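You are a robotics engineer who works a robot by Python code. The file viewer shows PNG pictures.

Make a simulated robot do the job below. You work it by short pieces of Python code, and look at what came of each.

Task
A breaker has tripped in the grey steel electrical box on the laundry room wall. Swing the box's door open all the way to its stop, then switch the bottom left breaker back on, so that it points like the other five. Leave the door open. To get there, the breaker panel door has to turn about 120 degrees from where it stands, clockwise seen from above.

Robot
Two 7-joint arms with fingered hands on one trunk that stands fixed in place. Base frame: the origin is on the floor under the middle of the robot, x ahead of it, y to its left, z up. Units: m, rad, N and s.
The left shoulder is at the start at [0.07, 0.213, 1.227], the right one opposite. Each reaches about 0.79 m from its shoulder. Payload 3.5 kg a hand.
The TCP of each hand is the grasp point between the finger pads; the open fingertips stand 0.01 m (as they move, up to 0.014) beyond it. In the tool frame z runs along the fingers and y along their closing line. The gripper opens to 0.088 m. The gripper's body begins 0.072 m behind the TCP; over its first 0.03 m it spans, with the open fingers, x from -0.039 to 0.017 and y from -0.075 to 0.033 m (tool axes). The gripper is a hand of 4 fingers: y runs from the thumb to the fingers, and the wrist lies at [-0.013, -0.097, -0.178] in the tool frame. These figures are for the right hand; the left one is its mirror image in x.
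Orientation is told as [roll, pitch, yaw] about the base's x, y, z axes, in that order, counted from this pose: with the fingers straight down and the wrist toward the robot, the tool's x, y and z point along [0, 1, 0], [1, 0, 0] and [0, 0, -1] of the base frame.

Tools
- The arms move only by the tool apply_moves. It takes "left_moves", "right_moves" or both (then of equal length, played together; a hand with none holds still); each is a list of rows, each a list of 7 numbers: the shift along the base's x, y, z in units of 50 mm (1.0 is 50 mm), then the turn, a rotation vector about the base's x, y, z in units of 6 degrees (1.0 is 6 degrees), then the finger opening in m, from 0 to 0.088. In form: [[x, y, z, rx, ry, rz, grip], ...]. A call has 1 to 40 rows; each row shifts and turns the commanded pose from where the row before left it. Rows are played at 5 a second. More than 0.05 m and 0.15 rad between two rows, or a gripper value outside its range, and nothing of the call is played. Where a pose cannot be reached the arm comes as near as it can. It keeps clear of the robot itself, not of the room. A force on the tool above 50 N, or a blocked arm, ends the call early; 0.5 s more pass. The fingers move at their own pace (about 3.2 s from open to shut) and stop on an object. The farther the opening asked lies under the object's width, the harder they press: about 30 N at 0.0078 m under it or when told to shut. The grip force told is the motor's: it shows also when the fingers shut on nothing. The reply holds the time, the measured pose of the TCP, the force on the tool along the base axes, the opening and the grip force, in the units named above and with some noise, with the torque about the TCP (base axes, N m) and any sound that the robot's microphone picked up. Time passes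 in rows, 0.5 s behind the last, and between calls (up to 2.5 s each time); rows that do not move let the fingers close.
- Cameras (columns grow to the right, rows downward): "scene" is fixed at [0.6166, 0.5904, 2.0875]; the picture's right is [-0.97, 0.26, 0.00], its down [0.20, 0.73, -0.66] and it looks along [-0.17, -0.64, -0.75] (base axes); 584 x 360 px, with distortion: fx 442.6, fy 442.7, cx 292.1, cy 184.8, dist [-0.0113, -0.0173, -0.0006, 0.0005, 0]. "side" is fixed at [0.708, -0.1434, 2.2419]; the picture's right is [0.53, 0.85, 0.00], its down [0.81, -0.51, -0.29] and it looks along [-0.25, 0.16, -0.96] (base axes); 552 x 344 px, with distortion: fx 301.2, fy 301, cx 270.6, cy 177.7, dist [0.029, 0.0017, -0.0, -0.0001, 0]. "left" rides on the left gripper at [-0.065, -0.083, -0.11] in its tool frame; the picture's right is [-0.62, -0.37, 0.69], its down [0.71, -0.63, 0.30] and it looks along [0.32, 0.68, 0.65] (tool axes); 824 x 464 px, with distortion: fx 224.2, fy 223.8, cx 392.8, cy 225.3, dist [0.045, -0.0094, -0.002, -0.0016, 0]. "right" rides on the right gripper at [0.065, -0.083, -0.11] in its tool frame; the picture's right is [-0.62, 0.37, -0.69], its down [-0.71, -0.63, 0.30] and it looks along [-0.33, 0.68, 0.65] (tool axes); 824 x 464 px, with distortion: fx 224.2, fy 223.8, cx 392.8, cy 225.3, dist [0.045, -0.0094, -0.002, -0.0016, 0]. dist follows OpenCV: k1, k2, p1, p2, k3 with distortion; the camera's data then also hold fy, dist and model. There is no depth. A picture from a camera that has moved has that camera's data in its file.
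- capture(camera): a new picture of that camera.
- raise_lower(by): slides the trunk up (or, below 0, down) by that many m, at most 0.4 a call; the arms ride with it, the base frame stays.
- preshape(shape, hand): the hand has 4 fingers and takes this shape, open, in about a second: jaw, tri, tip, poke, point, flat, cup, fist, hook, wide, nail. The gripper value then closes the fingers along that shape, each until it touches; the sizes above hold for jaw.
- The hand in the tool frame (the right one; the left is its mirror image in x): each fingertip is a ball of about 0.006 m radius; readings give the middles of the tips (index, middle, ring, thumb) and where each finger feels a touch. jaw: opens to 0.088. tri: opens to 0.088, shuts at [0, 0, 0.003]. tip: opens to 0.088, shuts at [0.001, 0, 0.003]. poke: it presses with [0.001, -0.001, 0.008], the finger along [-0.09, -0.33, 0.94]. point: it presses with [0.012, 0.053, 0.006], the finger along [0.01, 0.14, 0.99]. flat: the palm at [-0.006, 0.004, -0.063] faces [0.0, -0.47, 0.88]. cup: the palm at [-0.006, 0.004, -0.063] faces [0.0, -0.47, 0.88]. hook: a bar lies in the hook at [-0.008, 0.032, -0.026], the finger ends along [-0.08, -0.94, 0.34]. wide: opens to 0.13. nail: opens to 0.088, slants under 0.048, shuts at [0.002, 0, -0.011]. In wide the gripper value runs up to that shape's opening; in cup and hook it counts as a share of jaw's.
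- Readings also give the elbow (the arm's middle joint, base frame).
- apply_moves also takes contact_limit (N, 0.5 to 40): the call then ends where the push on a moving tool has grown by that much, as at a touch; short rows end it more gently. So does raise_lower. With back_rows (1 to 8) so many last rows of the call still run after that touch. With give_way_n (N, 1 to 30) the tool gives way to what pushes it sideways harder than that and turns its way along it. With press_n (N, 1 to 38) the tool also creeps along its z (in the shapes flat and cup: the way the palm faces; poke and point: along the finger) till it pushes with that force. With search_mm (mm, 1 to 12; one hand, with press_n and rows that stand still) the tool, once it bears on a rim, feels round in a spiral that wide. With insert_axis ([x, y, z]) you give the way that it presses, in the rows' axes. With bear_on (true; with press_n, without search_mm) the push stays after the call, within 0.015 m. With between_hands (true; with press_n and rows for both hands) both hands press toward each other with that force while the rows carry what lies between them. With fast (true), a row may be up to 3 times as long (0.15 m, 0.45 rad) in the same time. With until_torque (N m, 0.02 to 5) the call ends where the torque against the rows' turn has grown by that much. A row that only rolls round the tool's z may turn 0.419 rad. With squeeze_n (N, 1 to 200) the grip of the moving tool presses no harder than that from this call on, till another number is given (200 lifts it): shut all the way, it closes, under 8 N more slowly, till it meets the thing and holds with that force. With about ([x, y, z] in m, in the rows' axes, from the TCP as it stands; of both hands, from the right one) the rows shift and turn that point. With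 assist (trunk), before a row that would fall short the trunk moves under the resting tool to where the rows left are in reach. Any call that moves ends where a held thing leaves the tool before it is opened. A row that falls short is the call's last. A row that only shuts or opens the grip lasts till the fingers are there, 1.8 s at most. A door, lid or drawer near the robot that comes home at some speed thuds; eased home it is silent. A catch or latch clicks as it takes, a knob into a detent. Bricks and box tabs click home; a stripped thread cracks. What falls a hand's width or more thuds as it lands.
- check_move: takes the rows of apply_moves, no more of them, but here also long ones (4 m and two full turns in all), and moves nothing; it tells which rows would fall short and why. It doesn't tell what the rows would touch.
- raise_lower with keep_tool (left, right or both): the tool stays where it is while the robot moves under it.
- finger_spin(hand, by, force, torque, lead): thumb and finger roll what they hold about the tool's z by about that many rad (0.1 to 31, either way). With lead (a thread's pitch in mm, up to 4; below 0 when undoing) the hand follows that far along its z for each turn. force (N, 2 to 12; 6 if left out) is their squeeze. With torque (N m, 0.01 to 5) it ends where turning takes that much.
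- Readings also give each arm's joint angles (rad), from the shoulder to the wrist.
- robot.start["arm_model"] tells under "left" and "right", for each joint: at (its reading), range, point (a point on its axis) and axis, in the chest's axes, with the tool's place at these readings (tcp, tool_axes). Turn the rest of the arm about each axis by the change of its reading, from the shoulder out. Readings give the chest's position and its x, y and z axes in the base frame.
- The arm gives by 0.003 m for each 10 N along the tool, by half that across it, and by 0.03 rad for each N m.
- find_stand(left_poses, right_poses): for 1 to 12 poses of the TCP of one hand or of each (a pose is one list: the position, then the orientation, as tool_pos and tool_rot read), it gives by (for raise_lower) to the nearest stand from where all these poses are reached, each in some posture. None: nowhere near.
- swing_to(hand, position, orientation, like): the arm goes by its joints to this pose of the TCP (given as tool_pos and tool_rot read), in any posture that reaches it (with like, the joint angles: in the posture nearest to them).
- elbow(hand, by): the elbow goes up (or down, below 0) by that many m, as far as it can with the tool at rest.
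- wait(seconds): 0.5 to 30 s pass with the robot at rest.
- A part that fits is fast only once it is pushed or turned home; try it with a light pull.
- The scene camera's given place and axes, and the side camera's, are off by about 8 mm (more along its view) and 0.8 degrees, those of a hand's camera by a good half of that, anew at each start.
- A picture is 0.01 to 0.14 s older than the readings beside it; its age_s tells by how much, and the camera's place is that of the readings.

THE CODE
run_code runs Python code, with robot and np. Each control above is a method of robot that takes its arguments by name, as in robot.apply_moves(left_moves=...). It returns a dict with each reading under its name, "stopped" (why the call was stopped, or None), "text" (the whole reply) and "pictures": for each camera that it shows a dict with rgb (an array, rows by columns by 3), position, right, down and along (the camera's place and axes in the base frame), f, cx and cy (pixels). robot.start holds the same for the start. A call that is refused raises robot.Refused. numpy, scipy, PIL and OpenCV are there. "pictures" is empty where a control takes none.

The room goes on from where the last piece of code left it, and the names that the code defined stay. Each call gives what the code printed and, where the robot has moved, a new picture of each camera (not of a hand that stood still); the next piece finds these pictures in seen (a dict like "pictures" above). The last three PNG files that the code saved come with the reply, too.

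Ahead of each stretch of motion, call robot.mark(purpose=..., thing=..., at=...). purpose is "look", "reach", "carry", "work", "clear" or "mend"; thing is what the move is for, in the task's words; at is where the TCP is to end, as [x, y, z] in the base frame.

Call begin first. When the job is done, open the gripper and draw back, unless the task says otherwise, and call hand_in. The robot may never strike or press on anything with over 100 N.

Request:
begin()

```text
The code runs in /workdir/runs/start0.
time: 0.0
left_tool_pos: [0.4997, 0.2591, 1.4931]
left_tool_rot: [-0.001, 0.0, 0.001]
left_contact_force: [-0.5, 0.2, -0.8]
left_wrist_torque: [0.03, 0.04, -0.02]
left_finger_gap: 0.0874
left_grip_force: 0.1
left_shape: jaw
left_fingertips: [[-0.0051, 0.049, 0.002], [0.0096, 0.0502, 0.0035], [0.0227, 0.0496, -0.0006], [0.0, -0.05, 0.0013]]
left_joint angles: [2.904, 0.113, -0.182, 0.796, -0.56, -1.438, 0.353]
left_elbow: [0.1678, 0.25, 1.5069]
right_tool_pos: [0.4773, -0.133, 1.5499]
right_tool_rot: [-0.001, 0.001, 0.0]
right_contact_force: [0.4, 0.1, 0.8]
right_wrist_torque: [0.0, -0.02, -0.01]
right_finger_gap: 0.0879
right_grip_force: 0.1
right_shape: jaw
right_fingertips: [[0.005, 0.0496, 0.0015], [-0.0094, 0.0494, 0.0032], [-0.0233, 0.0502, -0.0003], [-0.0004, -0.0494, 0.0008]]
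right_joint angles: [2.726, -0.108, 0.059, 0.264, 0.0, -1.812, 0.122]
right_elbow: [0.2128, -0.178, 1.4844]
trunk travel left (down, up): [-0.79, 0.05]
chest position: [0.0042, 0.0016, 1.2276]
chest axes: [[1.0, -0.0004, -0.0026], [0.0004, 1.0, -0.0005], [0.0026, 0.0005, 1.0]]
at 0 s; pictures: scene, right, left, side
```

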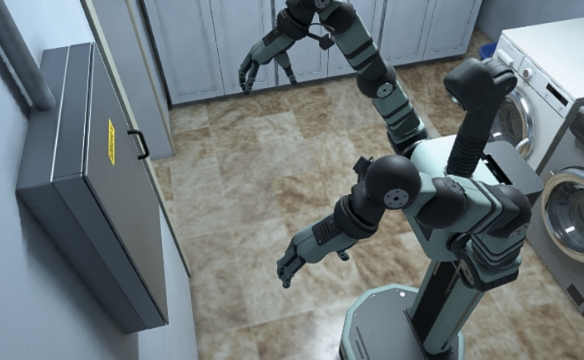

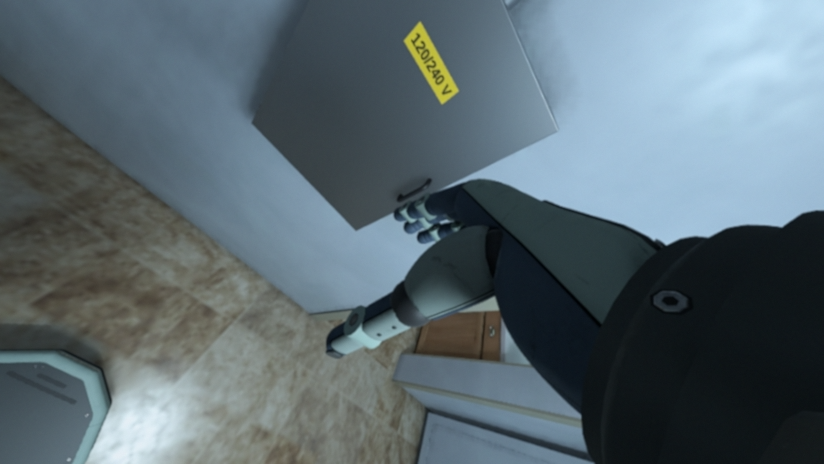

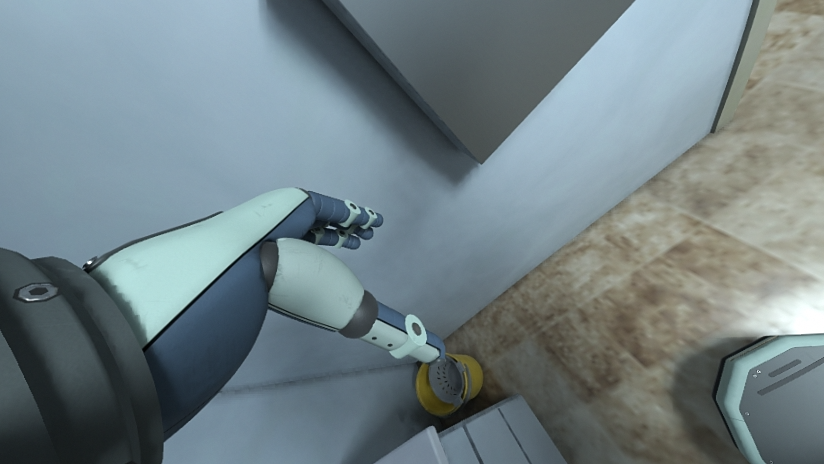

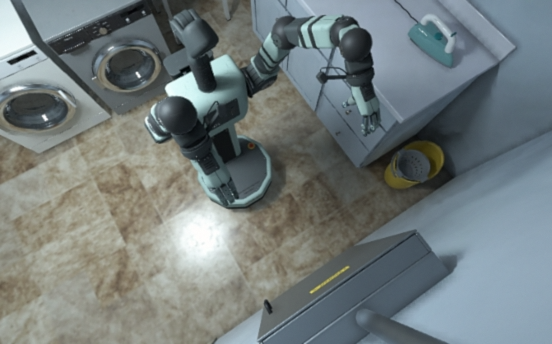

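```python
from PIL import Image
import cv2, json
S=robot.start
print(S.keys())
for k,v in S['pictures'].items():
    print(k,{a:(b if a!='rgb' else b.shape) for a,b in v.items()})
print(S['arm_model'])
def up(p,name,box=None,s=3):
    im=Image.fromarray(np.asarray(p['rgb']).astype(np.uint8))
    if box: im=im.crop(box)
    im=im.resize((int(im.width*s),int(im.height*s)),Image.BICUBIC); im.save(name)
P=S['pictures']
up(P['scene'],'a.png',(0,0,292,360),4)
up(P['side'],'b.png',(230,200,480,344),5)
up(P['right'],'c.png',(230,0,590,260),4)
```

```text
dict_keys(['stopped', 'text', 'time', 'left_tool_pos', 'left_tool_rot', 'left_contact_force', 'left_wrist_torque', 'left_finger_gap', 'left_grip_force', 'left_shape', 'left_fingertips', 'left_joint angles', 'left_elbow', 'right_tool_pos', 'right_tool_rot', 'right_contact_force', 'right_wrist_torque', 'right_finger_gap', 'right_grip_force', 'right_shape', 'right_fingertips', 'right_joint angles', 'right_elbow', 'trunk travel left (down, up)', 'chest position', 'chest axes', 'pictures', 'arm_model'])
scene {'position': array([0.6166, 0.5904, 2.0875]), 'right': array([-0.9658,  0.2592,  0.    ]), 'down': array([ 0.1953,  0.7277, -0.6575]), 'along': array([-0.1704, -0.635 , -0.7534]), 'f': 442.6, 'cx': 292.1, 'cy': 184.8, 'fy': 442.7, 'dist': array([-0.0113, -0.0173, -0.0006,  0.0005,  0.    ]), 'model': 'radial', 'age_s': 0.04, 'rgb': (360, 584, 3)}
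right {'position': array([ 0.3962, -0.0662,  1.6599]), 'right': array([ 0.3682, -0.621 ,  0.6921]), 'down': array([-0.6317, -0.7132, -0.3038]), 'along': array([ 0.6821, -0.3254, -0.6548]), 'f': 224.2, 'cx': 392.8, 'cy': 225.3, 'fy': 223.8, 'dist': array([ 0.045 , -0.0094, -0.002 , -0.0016,  0.    ]), 'model': 'radial', 'age_s': 0.04, 'rgb': (464, 824, 3)}
left {'position': array([0.4162, 0.1933, 1.6037]), 'right': array([-0.3703, -0.6207, -0.6911]), 'down': array([-0.6305,  0.7143, -0.3037]), 'along': array([ 0.6821,  0.3233, -0.6558]), 'f': 224.2, 'cx': 392.8, 'cy': 225.3, 'fy': 223.8, 'dist': array([ 0.045 , -0.0094, -0.002 , -0.0016,  0.    ]), 'model': 'radial', 'age_s': 0.035, 'rgb': (464, 824, 3)}
side {'position': array([ 0.708 , -0.1434,  2.2419]), 'right': array([0.5319, 0.8468, 0.    ]), 'down': array([ 0.81  , -0.5088, -0.2915]), 'along': array([-0.2469,  0.1551, -0.9566]), 'f': 301.2, 'cx': 270.6, 'cy': 177.7, 'fy': 301.0, 'dist': array([ 0.029 ,  0.0017, -0.    , -0.0001,  0.    ]), 'model': 'radial', 'age_s': 0.04, 'rgb': (344, 552, 3)}
{'left': {'at': [2.90405, 0.1131, -0.18221, 0.79517, -0.56043, -1.43885, 0.35343], 'range': [[-1.15192, 2.96706], [-0.40143, 2.56563], [-2.56563, 2.56563], [0.03491, 2.51327], [-1.46608, 1.46608], [-2.00713, 2.00713], [-3.00197, 3.00197]], 'point': [[0.0668, 0.1447, 0.0004], [0.0668, 0.2122, 0.0005], [0.0873, 0.2222, 0.086], [0.1626, 0.2506, 0.2784], [0.3345, 0.2952, 0.414], [0.3938, 0.2704, 0.4471], [0.4271, 0.2704, 0.4033]], 'axis': [[0.0, -1.0, -0.0005], [-0.9725, -0.0001, 0.2328], [-0.2313, -0.1124, -0.9664], [-0.2021, 0.9772, -0.0653], [-0.5012, -0.046, 0.8641], [-0.276, -0.9379, -0.21], [-0.6048, -0.0003, 0.7964]], 'slides': [False, False, False, False, False, False, False], 'tcp': [0.4913, 0.2579, 0.2696], 'tool_axes':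 [[0.0004, 1.0, 0.0008], [1.0, -0.0005, 0.0037], [0.0037, 0.0008, -1.0]]}, 'right': {'at': [2.72533, -0.10786, 0.05899, 0.2632, 0.00087, -1.81095, 0.12235], 'range': [[-1.15192, 2.96706], [-0.40143, 2.56563], [-2.56563, 2.56563], [0.03491, 2.51327], [-1.46608, 1.46608], [-2.00713, 2.00713], [-3.00197, 3.00197]], 'point': [[0.0668, -0.1461, 0.0003], [0.0668, -0.2135, 0.0002], [0.1022, -0.2041, 0.0808], [0.211, -0.1802, 0.2571], [0.3267, -0.1547, 0.4467], [0.3717, -0.1462, 0.5026], [0.405, -0.1462, 0.4588]], 'axis': [[0.0, -1.0, -0.0005], [0.9157, 0.0002, -0.4019], [0.3995, 0.1072, 0.9104], [-0.0972, 0.9925, -0.0742], [0.7761, 0.029, -0.6299], [0.0967, -0.9926, 0.0736], [0.6057, 0.0001, -0.7957]], 'slides': [False, False, False, False, False, False, False], 'tcp': [0.4695, -0.1335, 0.3252], 'tool_axes': [[0.0004, 1.0, 0.0004], [1.0, -0.0004, 0.0048], [0.0048, 0.0003, -1.0]]}}
at 0 s; pictures: a.png, b.png, c.png
```

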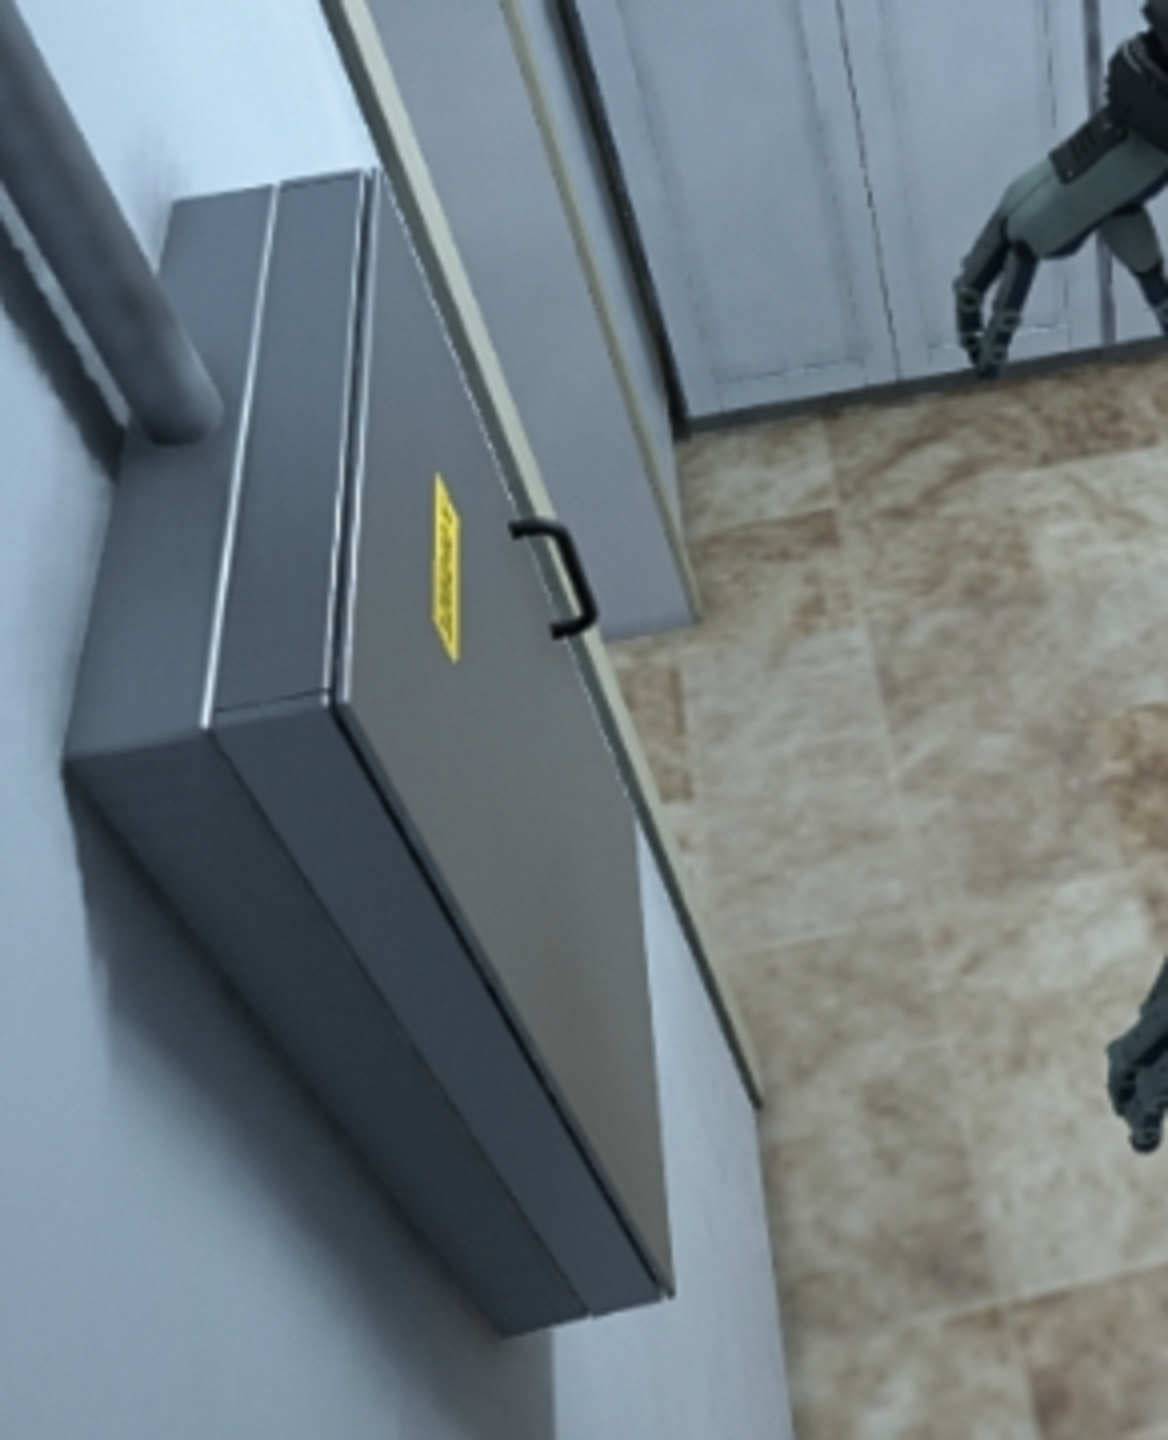

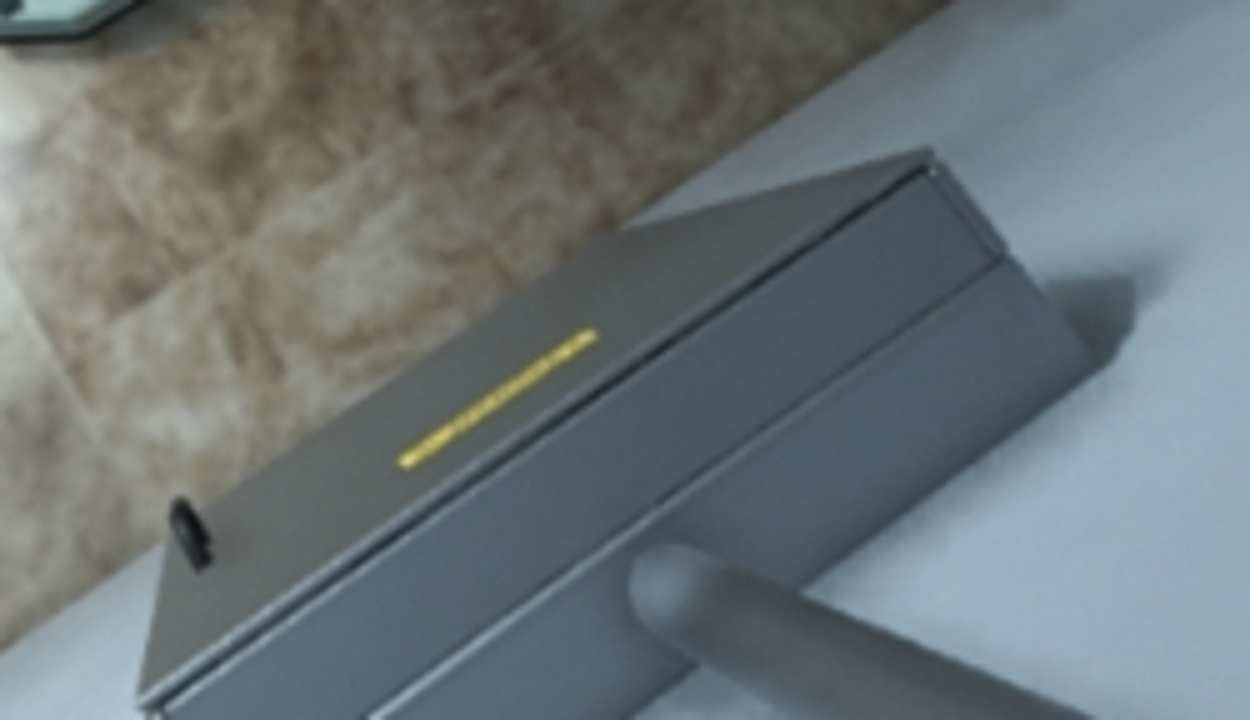

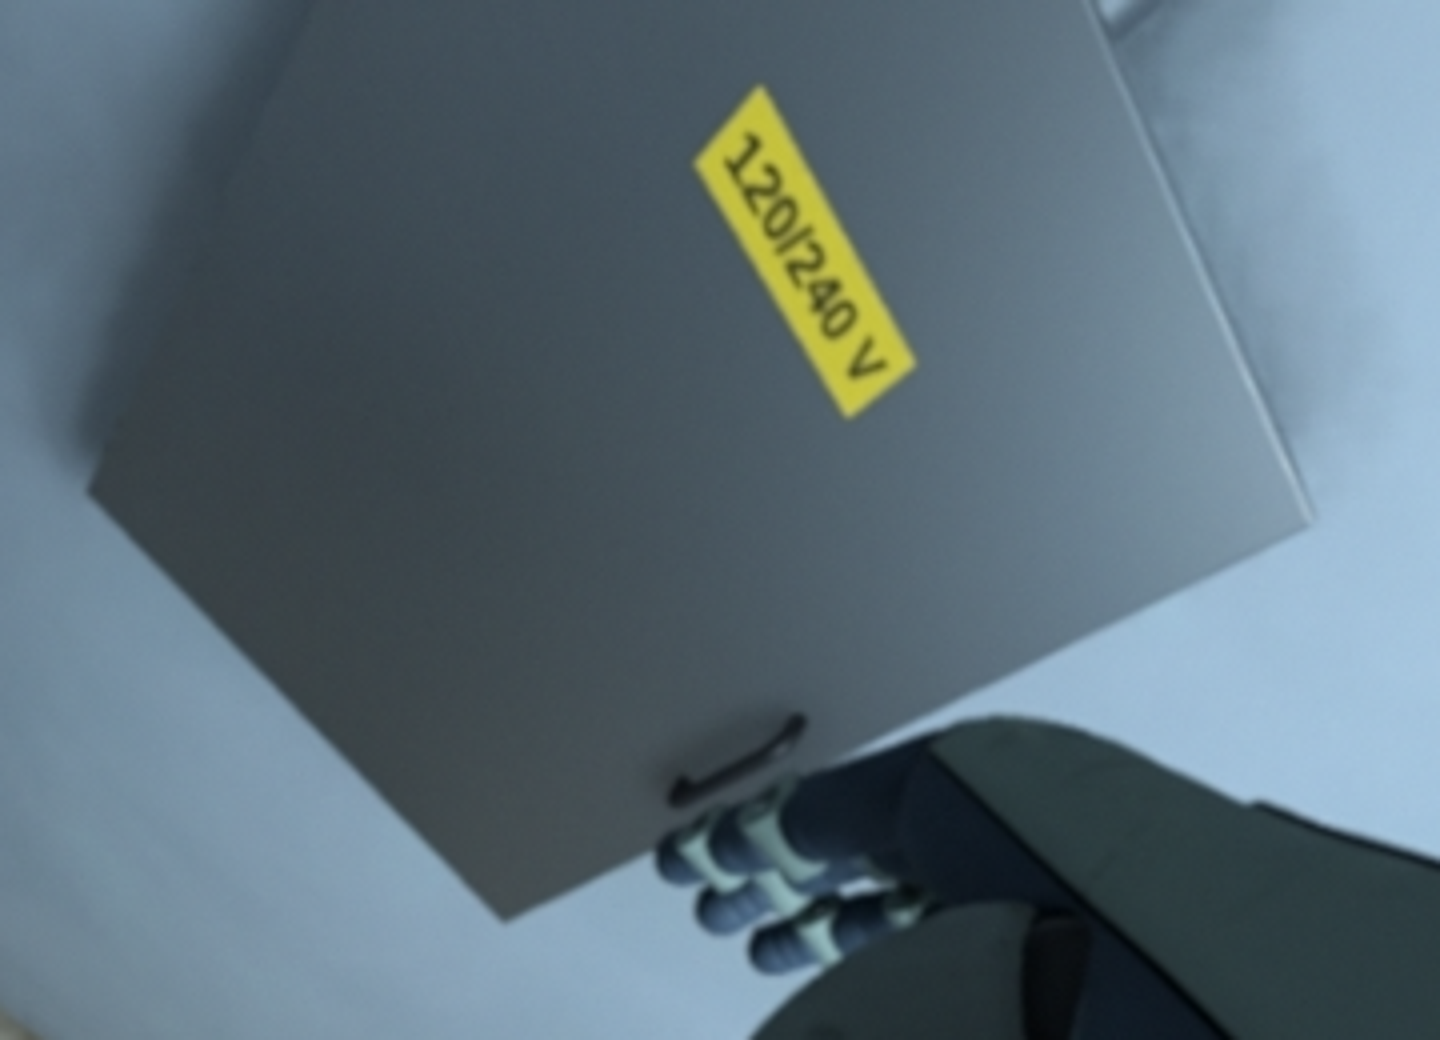

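```python
def K(p): return np.array([[p['f'],0,p['cx']],[0,p.get('fy',p['f']),p['cy']],[0,0,1.]])
def Rm(p): return np.array([p['right'],p['down'],p['along']],float)
def ray(p,uv):
    n=cv2.undistortPointsIter(np.array([[uv]],float),K(p),np.array(p['dist'],float),None,None,(3,100,1e-9))[0,0]
    d=Rm(p).T@np.array([n[0],n[1],1.]); return np.array(p['position'],float),d/np.linalg.norm(d)
def proj(p,X):
    X=np.atleast_2d(np.array(X,float)); c=(X-np.array(p['position']))@Rm(p).T
    return cv2.projectPoints(c,np.zeros(3),np.zeros(3),K(p),np.array(p['dist'],float))[0][:,0]
def tri(obs):
    A=np.zeros((3,3));b=np.zeros(3)
    for p,uv in obs:
        o,d=ray(p,uv);M=np.eye(3)-np.outer(d,d);A+=M;b+=M@o
    X=np.linalg.solve(A,b)
    return X,[np.round(proj(p,X)[0]-np.array(uv),1) for p,uv in obs]
def onplane(p,uv,n,c):
    o,d=ray(p,uv);n=np.array(n,float);return o+d*(c-n@o)/(n@d)
sc=lambda u,v:(P['scene'],(u/4-.5,v/4-.5))
sd=lambda u,v:(P['side'],(u/5+230-.5,v/5+200-.5))
rt=lambda u,v:(P['right'],(u/4+230-.5,v/4-.5))
pts={'TL':[sc(347,703),sd(930,150)],
'TR':[sc(379,170),sd(140,702),rt(1311,523)],
'BL':[sc(674,1296),sd(620,232),rt(87,490),(P['left'],(482,163))],
'BR':[sd(165,545),rt(505,922)],
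'htop':[sc(514,529),sd(203,563),rt(797,722)],
'hbot':[sc(555,631),rt(680,786)],
'labTL':[sc(434,622),sd(595,337),rt(761,84)],
'labBR':[sc(459,518),sd(400,459),rt(849,420)],
'labTR':[sc(438,473),sd(406,468),rt(917,366)],
'labBL':[sc(457,663),sd(590,329),rt(693,162)],
'wallTL':[sc(66,762),sd(1100,365)],
'midTL':[sc(208,727),sd(1005,255)],
}
np.set_printoptions(precision=4,suppress=True)
for k,o in pts.items(): print(k,*tri(o))
```

```text
TL [0.7871 0.133  1.6498] [array([-5.3,  0.7]), array([-2.9, -2.5])]
TR [ 0.7887 -0.223   1.6464] [array([-4.6, -1.4]), array([-0.7, -4.4]), array([-1.5,  2.3])]
BL [0.7824 0.134  1.1692] [array([-4.7,  2. ]), array([-4. , -1.6]), array([-1.3, -2.1]), array([-0.8,  0.3])]
BR [ 0.7994 -0.2282  1.1445] [array([ 1.2, -0.4]), array([0.7, 1.2])]
htop [ 0.7832 -0.1942  1.4429] [array([-4.2,  0. ]), array([-0.7, -3.3]), array([0.1, 1.5])]
hbot [ 0.7722 -0.1871  1.3704] [array([-0.4, -0.5]), array([-0.6,  0. ])]
labTL [0.7856 0.0031 1.5651] [array([-4.5, -0.7]), array([-1.1, -3. ]), array([-0.9,  2.6])]
labBR [ 0.7841 -0.095   1.5368] [array([-4.4, -0.1]), array([-1.8, -3. ]), array([-0.6,  0.8])]
labTR [ 0.7853 -0.0958  1.5651] [array([-4.6, -0.7]), array([-1.3, -3.3]), array([-1.1,  1.6])]
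labBL [0.784  0.0053 1.5381] [array([-4.3,  0.9]), array([-2.6, -2.4]), array([-0. , -0.7])]
wallTL [0.8792 0.1335 1.6484] [array([-7.2,  0.4]), array([-4.3, -3.3])]
midTL [0.8324 0.131  1.6491] [array([-5.5,  0.5]), array([-3.2, -2.5])]
at 0 s; pictures: none, as the robot has not moved
```

```python
from scipy.spatial.transform import Rotation as Rot
from PIL import ImageDraw
R0=np.array([[0,1,0],[1,0,0],[0,0,-1.]]).T
def Rtool(rpy): return Rot.from_euler('xyz',rpy).as_matrix()@R0
def rpy_of(R): return Rot.from_matrix(R@R0.T).as_euler('xyz')
def tips(r,h): return np.array(r[h+'_tool_pos'])+np.array(r[h+'_fingertips'])@Rtool(r[h+'_tool_rot']).T
def over(p,X,name,box=None,s=4,gain=1.0):
    a=np.clip(np.asarray(p['rgb']).astype(float)*gain,0,255).astype(np.uint8)
    im=Image.fromarray(a)
    if box is None: box=(0,0,im.width,im.height)
    im=im.crop(box); im=im.resize((int(im.width*s),int(im.height*s)),Image.BICUBIC)
    d=ImageDraw.Draw(im)
    if len(X):
      for i,(u,v) in enumerate(proj(p,X)):
        u=(u+.5-box[0])*s;v=(v+.5-box[1])*s
        d.ellipse([u-3,v-3,u+3,v+3],outline=(255,0,0)); d.text((u+4,v),str(i),fill=(255,255,0))
    im.save(name); return im
T=np.vstack([tips(S,'left'),tips(S,'right')])
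over(P['scene'],T,'a.png',(220,20,380,310),5,1.5)
over(P['side'],T,'b.png',(190,80,400,220),6,1.5)
a=over(P['right'],T[4:],'c.png',(300,180,480,380),4,1.5);b=over(P['left'],T[:4],'c.png',(300,180,480,380),4,1.3)
c=Image.new('RGB',(1440,800));c.paste(a,(0,0));c.paste(b,(720,0));c.save('c.png')
```

```text
at 0 s; pictures: a.png, b.png, c.png
```

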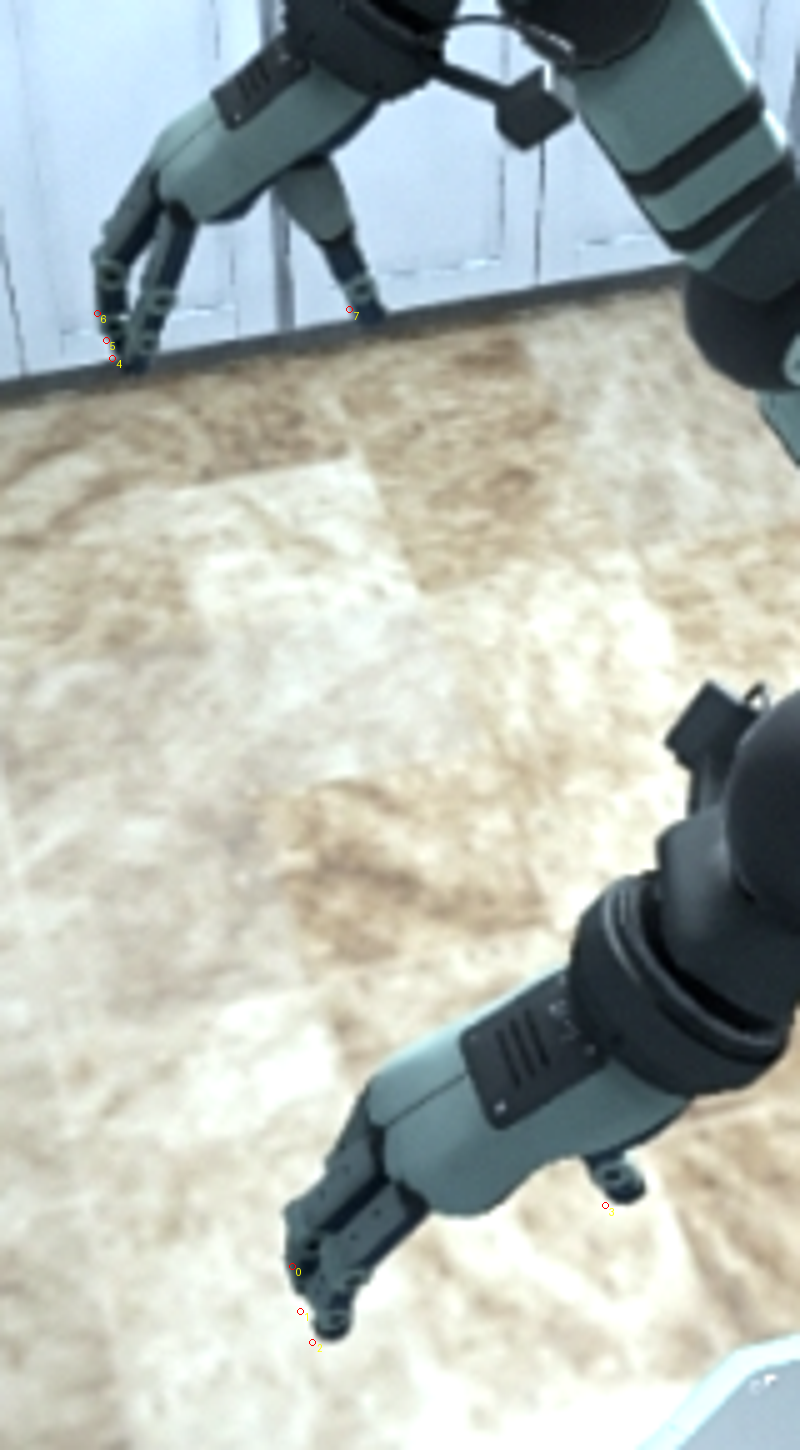

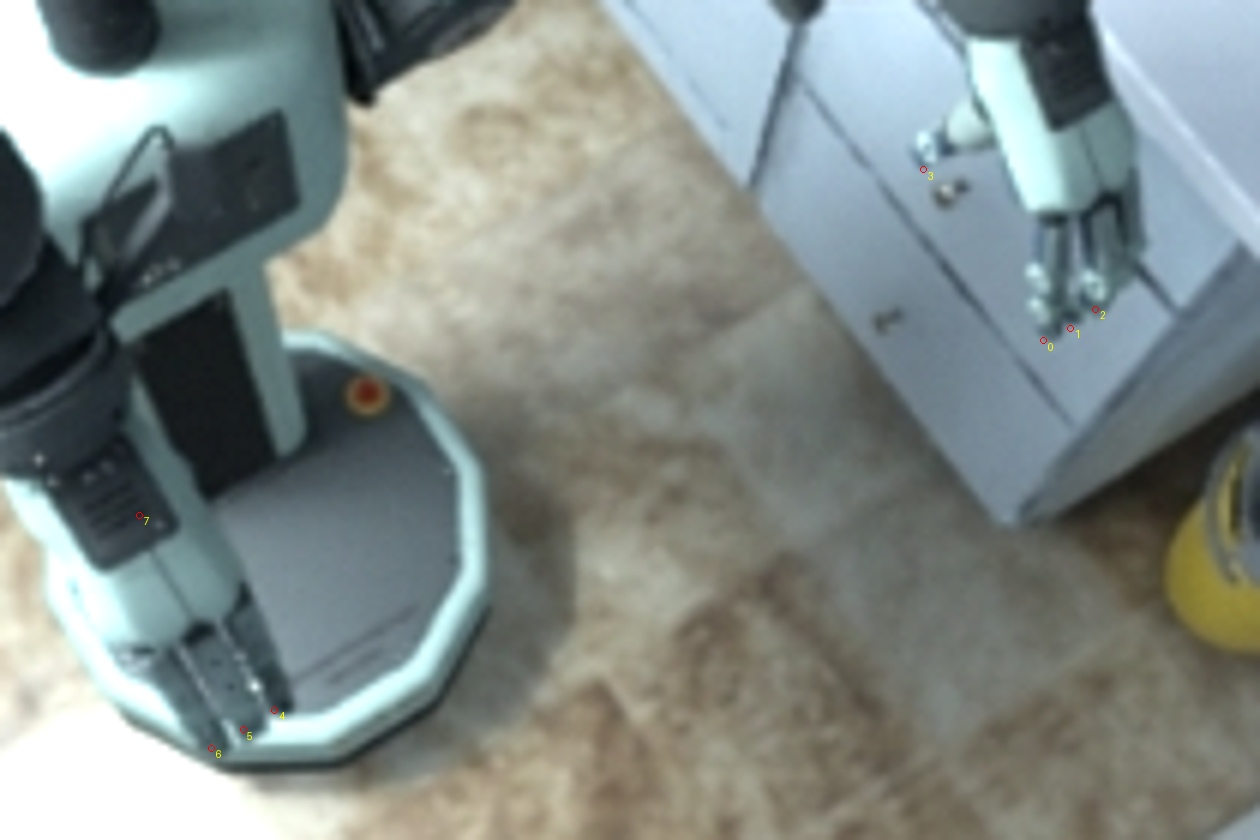

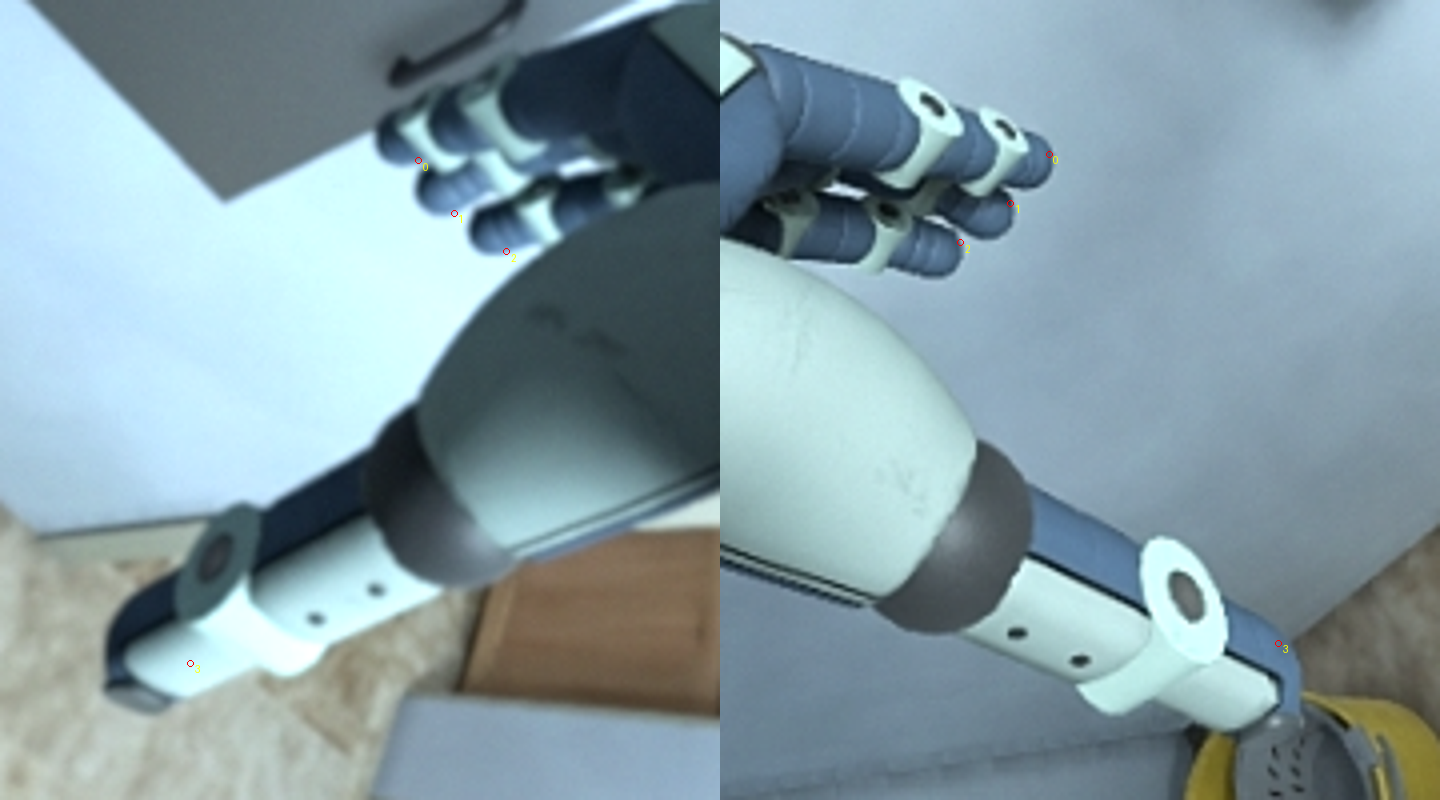

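```python
from scipy.optimize import least_squares
def corr(p,d):
    # d: 3 shift in camera axes, 3 rot in camera axes
    R=Rm(p); u,_,vt=np.linalg.svd(R); R=u@vt
    q=dict(p); q['position']=np.array(p['position'])+R.T@d[:3]
    R2=Rot.from_rotvec(d[3:]).as_matrix()@R
    q['right'],q['down'],q['along']=R2; return q
cams=['scene','side','right','left']
def px(u,v,b,s): return (u/s+b[0]-.5,v/s+b[1]-.5)
known=[('scene',P['scene'],T[i],px(u,v,(220,20),5),1.2) for i,u,v in [(7,372,314),(4,135,362),(2,331,1325),(3,626,1188)]]
known+=[('side',P['side'],T[i],px(u,v,(190,80),6),1.2) for i,u,v in [(3,929,152),(0,1048,325),(1,1075,312),(4,281,705),(6,218,745)]]
known+=[('right',P['right'],T[i],px(u,v,(300,180),4),s) for i,u,v,s in [(4,402,139,1),(5,441,188,1),(6,494,229,1),(7,155,645,3)]]
known+=[('left',P['left'],T[i],px(u-720,v,(300,180),4),s) for i,u,v,s in [(0,1027,160,1),(1,986,212,1),(2,936,251,1),(3,1252,665,3)]]
def camname(p):
    for k in cams:
        if p is P[k]: return k
names=list(pts)
obs=[(camname(p),p,n,uv,0.7 if n not in('htop','hbot','wallTL') else 1.5) for n in names for p,uv in pts[n] if not (n=='BR' and p is P['side'])]
def res(x):
    D={c:x[6*i:6*i+6] for i,c in enumerate(cams)}
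    X=dict(zip(names,x[26:].reshape(-1,3))); x0,yaw=x[24:26]
    r=[]
    for c in cams:
        k=1 if c in('scene','side') else .6
        r+=list(D[c][:3]/(np.array([.005,.005,.008])*k))+list(D[c][3:]/(.009*k))
    for c,p,Xk,uv,s in known: r+=list((proj(corr(p,D[c]),Xk)[0]-uv)/s)
    for c,p,n,uv,s in obs: r+=list((proj(corr(p,D[c]),X[n])[0]-uv)/s)
    for n in names:
        if n not in('wallTL','midTL'): r.append((X[n][0]-x0-yaw*X[n][1])/.001)
    for a,b in [('TL','TR'),('BL','BR'),('labTL','labTR'),('labBL','labBR'),('TL','wallTL')]: r.append((X[a][2]-X[b][2])/.001)
    for a,b in [('TL','BL'),('TR','BR'),('htop','hbot')]: r.append((X[a][1]-X[b][1])/.001)
    return np.array(r)
x0=np.r_[np.zeros(24),.785,0,np.ravel([tri(pts[n])[0] for n in names])]
sol=least_squares(res,x0,loss='soft_l1',x_scale=.01)
x=sol.x;D={c:x[6*i:6*i+6] for i,c in enumerate(cams)};X=dict(zip(names,x[26:].reshape(-1,3)))
print(D,x[24:26]);[print(n,X[n]) for n in names];print(np.round(sol.fun,1))
C={c:corr(P[c],D[c]) for c in cams}
h=[X['htop'],X['hbot']]
a=over(C['scene'],h,'a.png',(115,115,165,175),14,1.5);b=over(C['side'],h,'a.png',(250,285,290,325),14,1.5);c=over(C['right'],h,'c.png',(385,165,445,215),16,2)
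im=Image.new('RGB',(1260,840));im.paste(a,(0,0));im.paste(b,(700,0));im.save('a.png')
```

```text
{'scene': array([ 0.003 , -0.0002, -0.0144,  0.0033,  0.0134, -0.0064]), 'side': array([ 0.0018, -0.0008,  0.0034,  0.006 ,  0.006 , -0.0107]), 'right': array([ 0.003 ,  0.0043,  0.0032,  0.0022, -0.0013, -0.0002]), 'left': array([ 0.0044, -0.0012,  0.0033, -0.0014, -0.0003,  0.0006])} [0.7927 0.003 ]
TL [0.794  0.1278 1.648 ]
TR [ 0.7933 -0.2293  1.6477]
BL [0.7929 0.1277 1.1534]
BR [ 0.7921 -0.2292  1.1534]
htop [ 0.7919 -0.2023  1.439 ]
hbot [ 0.792  -0.2023  1.3568]
labTL [ 0.7928 -0.0016  1.564 ]
labBR [ 0.7918 -0.1019  1.5345]
labTR [ 0.7922 -0.1021  1.564 ]
labBL [ 0.7922 -0.0009  1.5344]
wallTL [0.8875 0.1289 1.6479]
midTL [0.8404 0.126  1.6479]
[ 0.6 -0.  -1.8  0.4  1.5 -0.7  0.4 -0.2  0.4  0.7  0.7 -1.2  1.   1.4
  0.7  0.4 -0.2 -0.   1.5 -0.4  0.7 -0.3 -0.1  0.1 -0.5 -0.5  0.1 -0.2
  0.9 -0.1 -0.5  0.4  0.   0.2  0.5 -0.1  0.5 -0.1  0.  -0.1  0.1 -0.2
  0.4 -0.5 -0.3  0.8 -0.2  0.4  0.5 -0.4 -0.2  0.2  0.4 -0.4  0.3 -0.
 -0.3  0.2  0.1  0.2 -0.8 -0.5  0.8 -0.4 -0.  -0.4  0.1 -0.2 -0.2  0.3
 -3.5  0.3 -0.  -0.3 -0.2 -0.1  0.   0.3 -0.2  0.3  0.6  0.4  0.3  0.3
 -0.2  0.6  0.5  0.1 -0.1 -1.   1.9 -0.9 -0.2  0.4 -0.3  0.3 -0.2  0.7
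 -0.1 -0.2 -0.3 -0.6  0.4  0.  -0.4  0.1 -0.   1.5 -1.2  0.9  0.5 -0.4
 -0.2 -0.2  0.  -0.2  0.3 -0.   0.3  0.3  0.9  1.3 -0.2  0.1 -0.2 -0.1
  0.1 -0.6 -0.2 -0.5  0.3 -0.  -0.  -0.1  0.1  0.  -0.1 -0. ]
at 0 s; pictures: c.png, a.png
```

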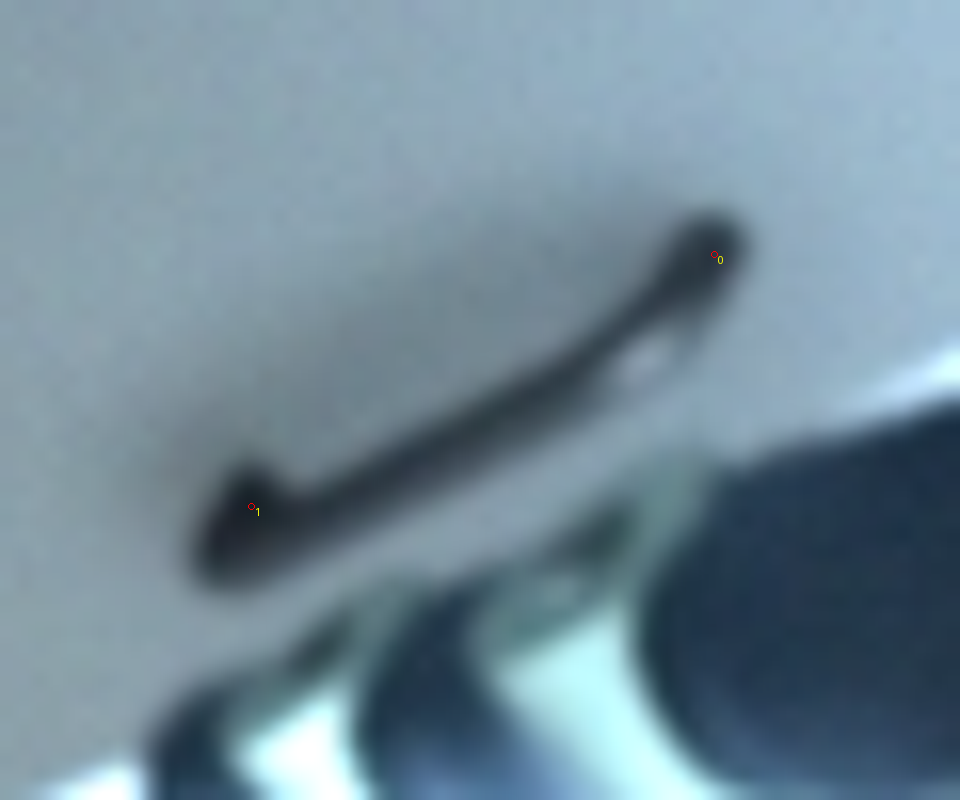

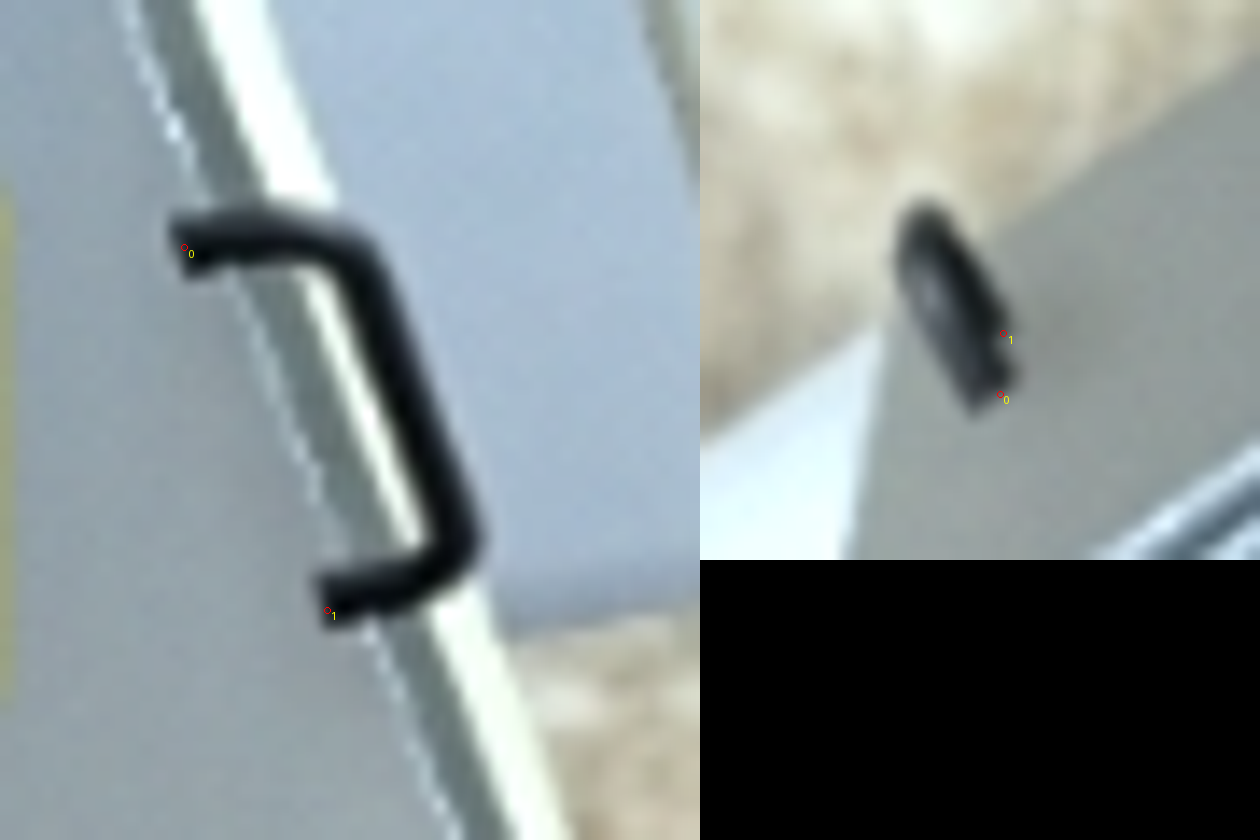

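```python
for uv in [(365,290),(410,410),(452,525)]:
    print(onplane(C['scene'],px(*uv,(115,115),14),[0,1,0],-0.203))
for uv in [(300,525),(450,450),(600,375)]:
    print(onplane(C['right'],px(*uv,(385,165),16),[1,0,0],0.767))
AM=S['arm_model']
def fk(h,q,chest=np.array(S['chest position']),ax=np.array(S['chest axes']).T):
    m=AM[h];R=np.eye(3);t=np.zeros(3);J=[]
    for i in range(7):
        p=np.array(m['point'][i]);a=np.array(m['axis'][i]);a=a/np.linalg.norm(a)
        J.append(R@p+t)
        Ri=Rot.from_rotvec(a*(q[i]-m['at'][i])).as_matrix()
        t=R@(p-Ri@p)+t;R=R@Ri
    return chest+ax@(R@np.array(m['tcp'])+t),ax@R@np.array(m['tool_axes']).T,chest+np.array(J)@ax.T
print(fk('right',S['right_joint angles']))
def ik(h,p,R,q0,dz=0,w=0.004):
    rg=np.array(AM[h]['range']);mid=rg.mean(1);hw=(rg[:,1]-rg[:,0])/2
    ch=np.array(S['chest position'])+[0,0,dz]
    def f(q):
        a,b,_=fk(h,q,ch)
        return np.r_[a-p,0.3*Rot.from_matrix(b@R.T).as_rotvec(),w*((q-mid)/hw)**3]
    s=least_squares(f,np.clip(q0,rg[:,0]+1e-3,rg[:,1]-1e-3),bounds=(rg[:,0],rg[:,1]))
    return s.x,np.linalg.norm(s.fun[:6]),fk(h,s.x,ch)[2]
Rz=lambda d:Rot.from_euler('z',d,degrees=True).as_matrix()
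Ry=lambda d:Rot.from_euler('y',d,degrees=True).as_matrix()
Rx=lambda d:Rot.from_euler('x',d,degrees=True).as_matrix()
def Rh(psi,upt=0,roll=90): return Rz(psi)@Ry(-upt)@Rx(roll)@Ry(-90)@R0
H=np.array([0.796,0.128,0]);B0=np.array([0.767,-0.203,1.40])
bar=lambda th:H+Rz(-th)@(B0-H)
np.set_printoptions(precision=3,suppress=True,linewidth=160)
for roll,seq in [(90,[(0,25),(15,25),(30,25),(40,25),(45,20)]),(-90,[(0,0),(15,0),(30,0),(45,0),(60,-5),(70,-10)])]:
  for upt in (0,15):
    q=np.array([1.3,0.2,0,1.0,0,0,0.])
    for th,psi in seq:
        q,e,J=ik('right',bar(th),Rh(psi,upt,roll),q)
        print(roll,upt,th,psi,q,round(e,4),J[3])
```

```text
[ 0.7679 -0.203   1.4232]
[ 0.7678 -0.203   1.3965]
[ 0.7678 -0.203   1.3699]
[ 0.767  -0.1996  1.3802]
[ 0.767  -0.2002  1.4063]
[ 0.767  -0.2007  1.4305]
(array([ 0.4741, -0.1319,  1.5516]), array([[ 0.    ,  1.    ,  0.0011],
       [ 1.    , -0.    , -0.0014],
       [-0.0013,  0.0011, -1.    ]]), array([[ 0.0709, -0.1445,  1.2278],
       [ 0.0709, -0.2119,  1.2277],
       [ 0.1065, -0.2025,  1.3083],
       [ 0.2156, -0.1785,  1.4843],
       [ 0.3318, -0.1529,  1.6736],
       [ 0.377 , -0.1443,  1.7294],
       [ 0.4101, -0.1444,  1.6854]]))
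90 0 0 25 [2.075 0.486 1.345 1.136 0.567 0.696 0.514] 0.0 [ 0.314 -0.325  1.355]
90 0 15 25 [2.186 0.619 1.402 1.571 0.924 0.881 0.832] 0.0 [ 0.283 -0.36   1.372]
90 0 30 25 [2.639 0.383 0.952 1.873 1.16  0.689 1.571] 0.0001 [ 0.222 -0.301  1.467]
90 0 40 25 [2.81  0.185 0.883 2.001 1.231 0.544 1.883] 0.0001 [ 0.184 -0.244  1.5  ]
90 0 45 20 [ 2.893 -0.016  0.863  1.988  1.297  0.373  2.073] 0.0001 [ 0.162 -0.185  1.509]
90 15 0 25 [1.984 0.528 1.271 1.216 0.152 0.865 0.472] 0.0 [ 0.32  -0.337  1.328]
90 15 15 25 [2.049 0.7   1.368 1.67  0.391 1.132 0.593] 0.0 [ 0.29  -0.38   1.335]
90 15 30 25 [ 1.645  0.689  1.718  1.965 -0.675  1.461 -0.661] 0.0 [ 0.316 -0.378  1.25 ]
90 15 40 25 [ 1.875  0.653  1.503  2.098 -0.578  1.681 -0.421] 0.0001 [ 0.312 -0.368  1.301]
90 15 45 20 [ 1.915  0.549  1.527  2.102 -0.37   1.876 -0.256] 0.0001 [ 0.322 -0.341  1.317]
-90 0 0 0 [ 2.228  0.322  0.187  0.697 -0.752 -0.217 -1.842] 0.0 [ 0.311 -0.3    1.377]
-90 0 15 0 [ 2.645  0.35   0.047  1.4   -0.724  0.023 -2.038] 0.0 [ 0.228 -0.312  1.458]
-90 0 30 0 [ 2.369  0.945  1.223  1.834  0.268  0.092 -2.632] 0.0 [ 0.214 -0.435  1.36 ]
-90 0 45 0 [ 2.305  0.916  1.491  2.07   0.514  0.322 -2.479] 0.0 [ 0.223 -0.429  1.362]
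-90 0 60 -5 [ 2.392  0.625  1.595  2.151  0.867  0.576 -2.059] 0.0 [ 0.245 -0.361  1.416]
-90 0 70 -10 [ 2.565  0.317  1.519  2.068  1.068  0.615 -1.686] 0.0001 [ 0.23  -0.277  1.47 ]
-90 15 0 0 [ 2.182  0.305  0.06   0.752 -0.908  0.131 -1.995] 0.0 [ 0.318 -0.299  1.366]
-90 15 15 0 [ 2.555  0.382  0.042  1.446 -0.904  0.262 -2.33 ] 0.0 [ 0.247 -0.321  1.44 ]
-90 15 30 0 [ 2.513  0.893  0.779  1.91  -0.271  0.247 -2.824] 0.0001 [ 0.205 -0.429  1.378]
-90 15 45 0 [ 2.345  0.951  1.198  2.163  0.036  0.506 -2.831] 0.0001 [ 0.216 -0.437  1.355]
-90 15 60 -5 [ 2.32   0.677  1.47   2.258  0.52   0.879 -2.439] 0.0001 [ 0.254 -0.375  1.394]
-90 15 70 -10 [ 2.49   0.294  1.477  2.165  1.066  0.963 -1.787] 0.0001 [ 0.249 -0.27   1.457]
at 0 s; pictures: none, as the robot has not moved
```

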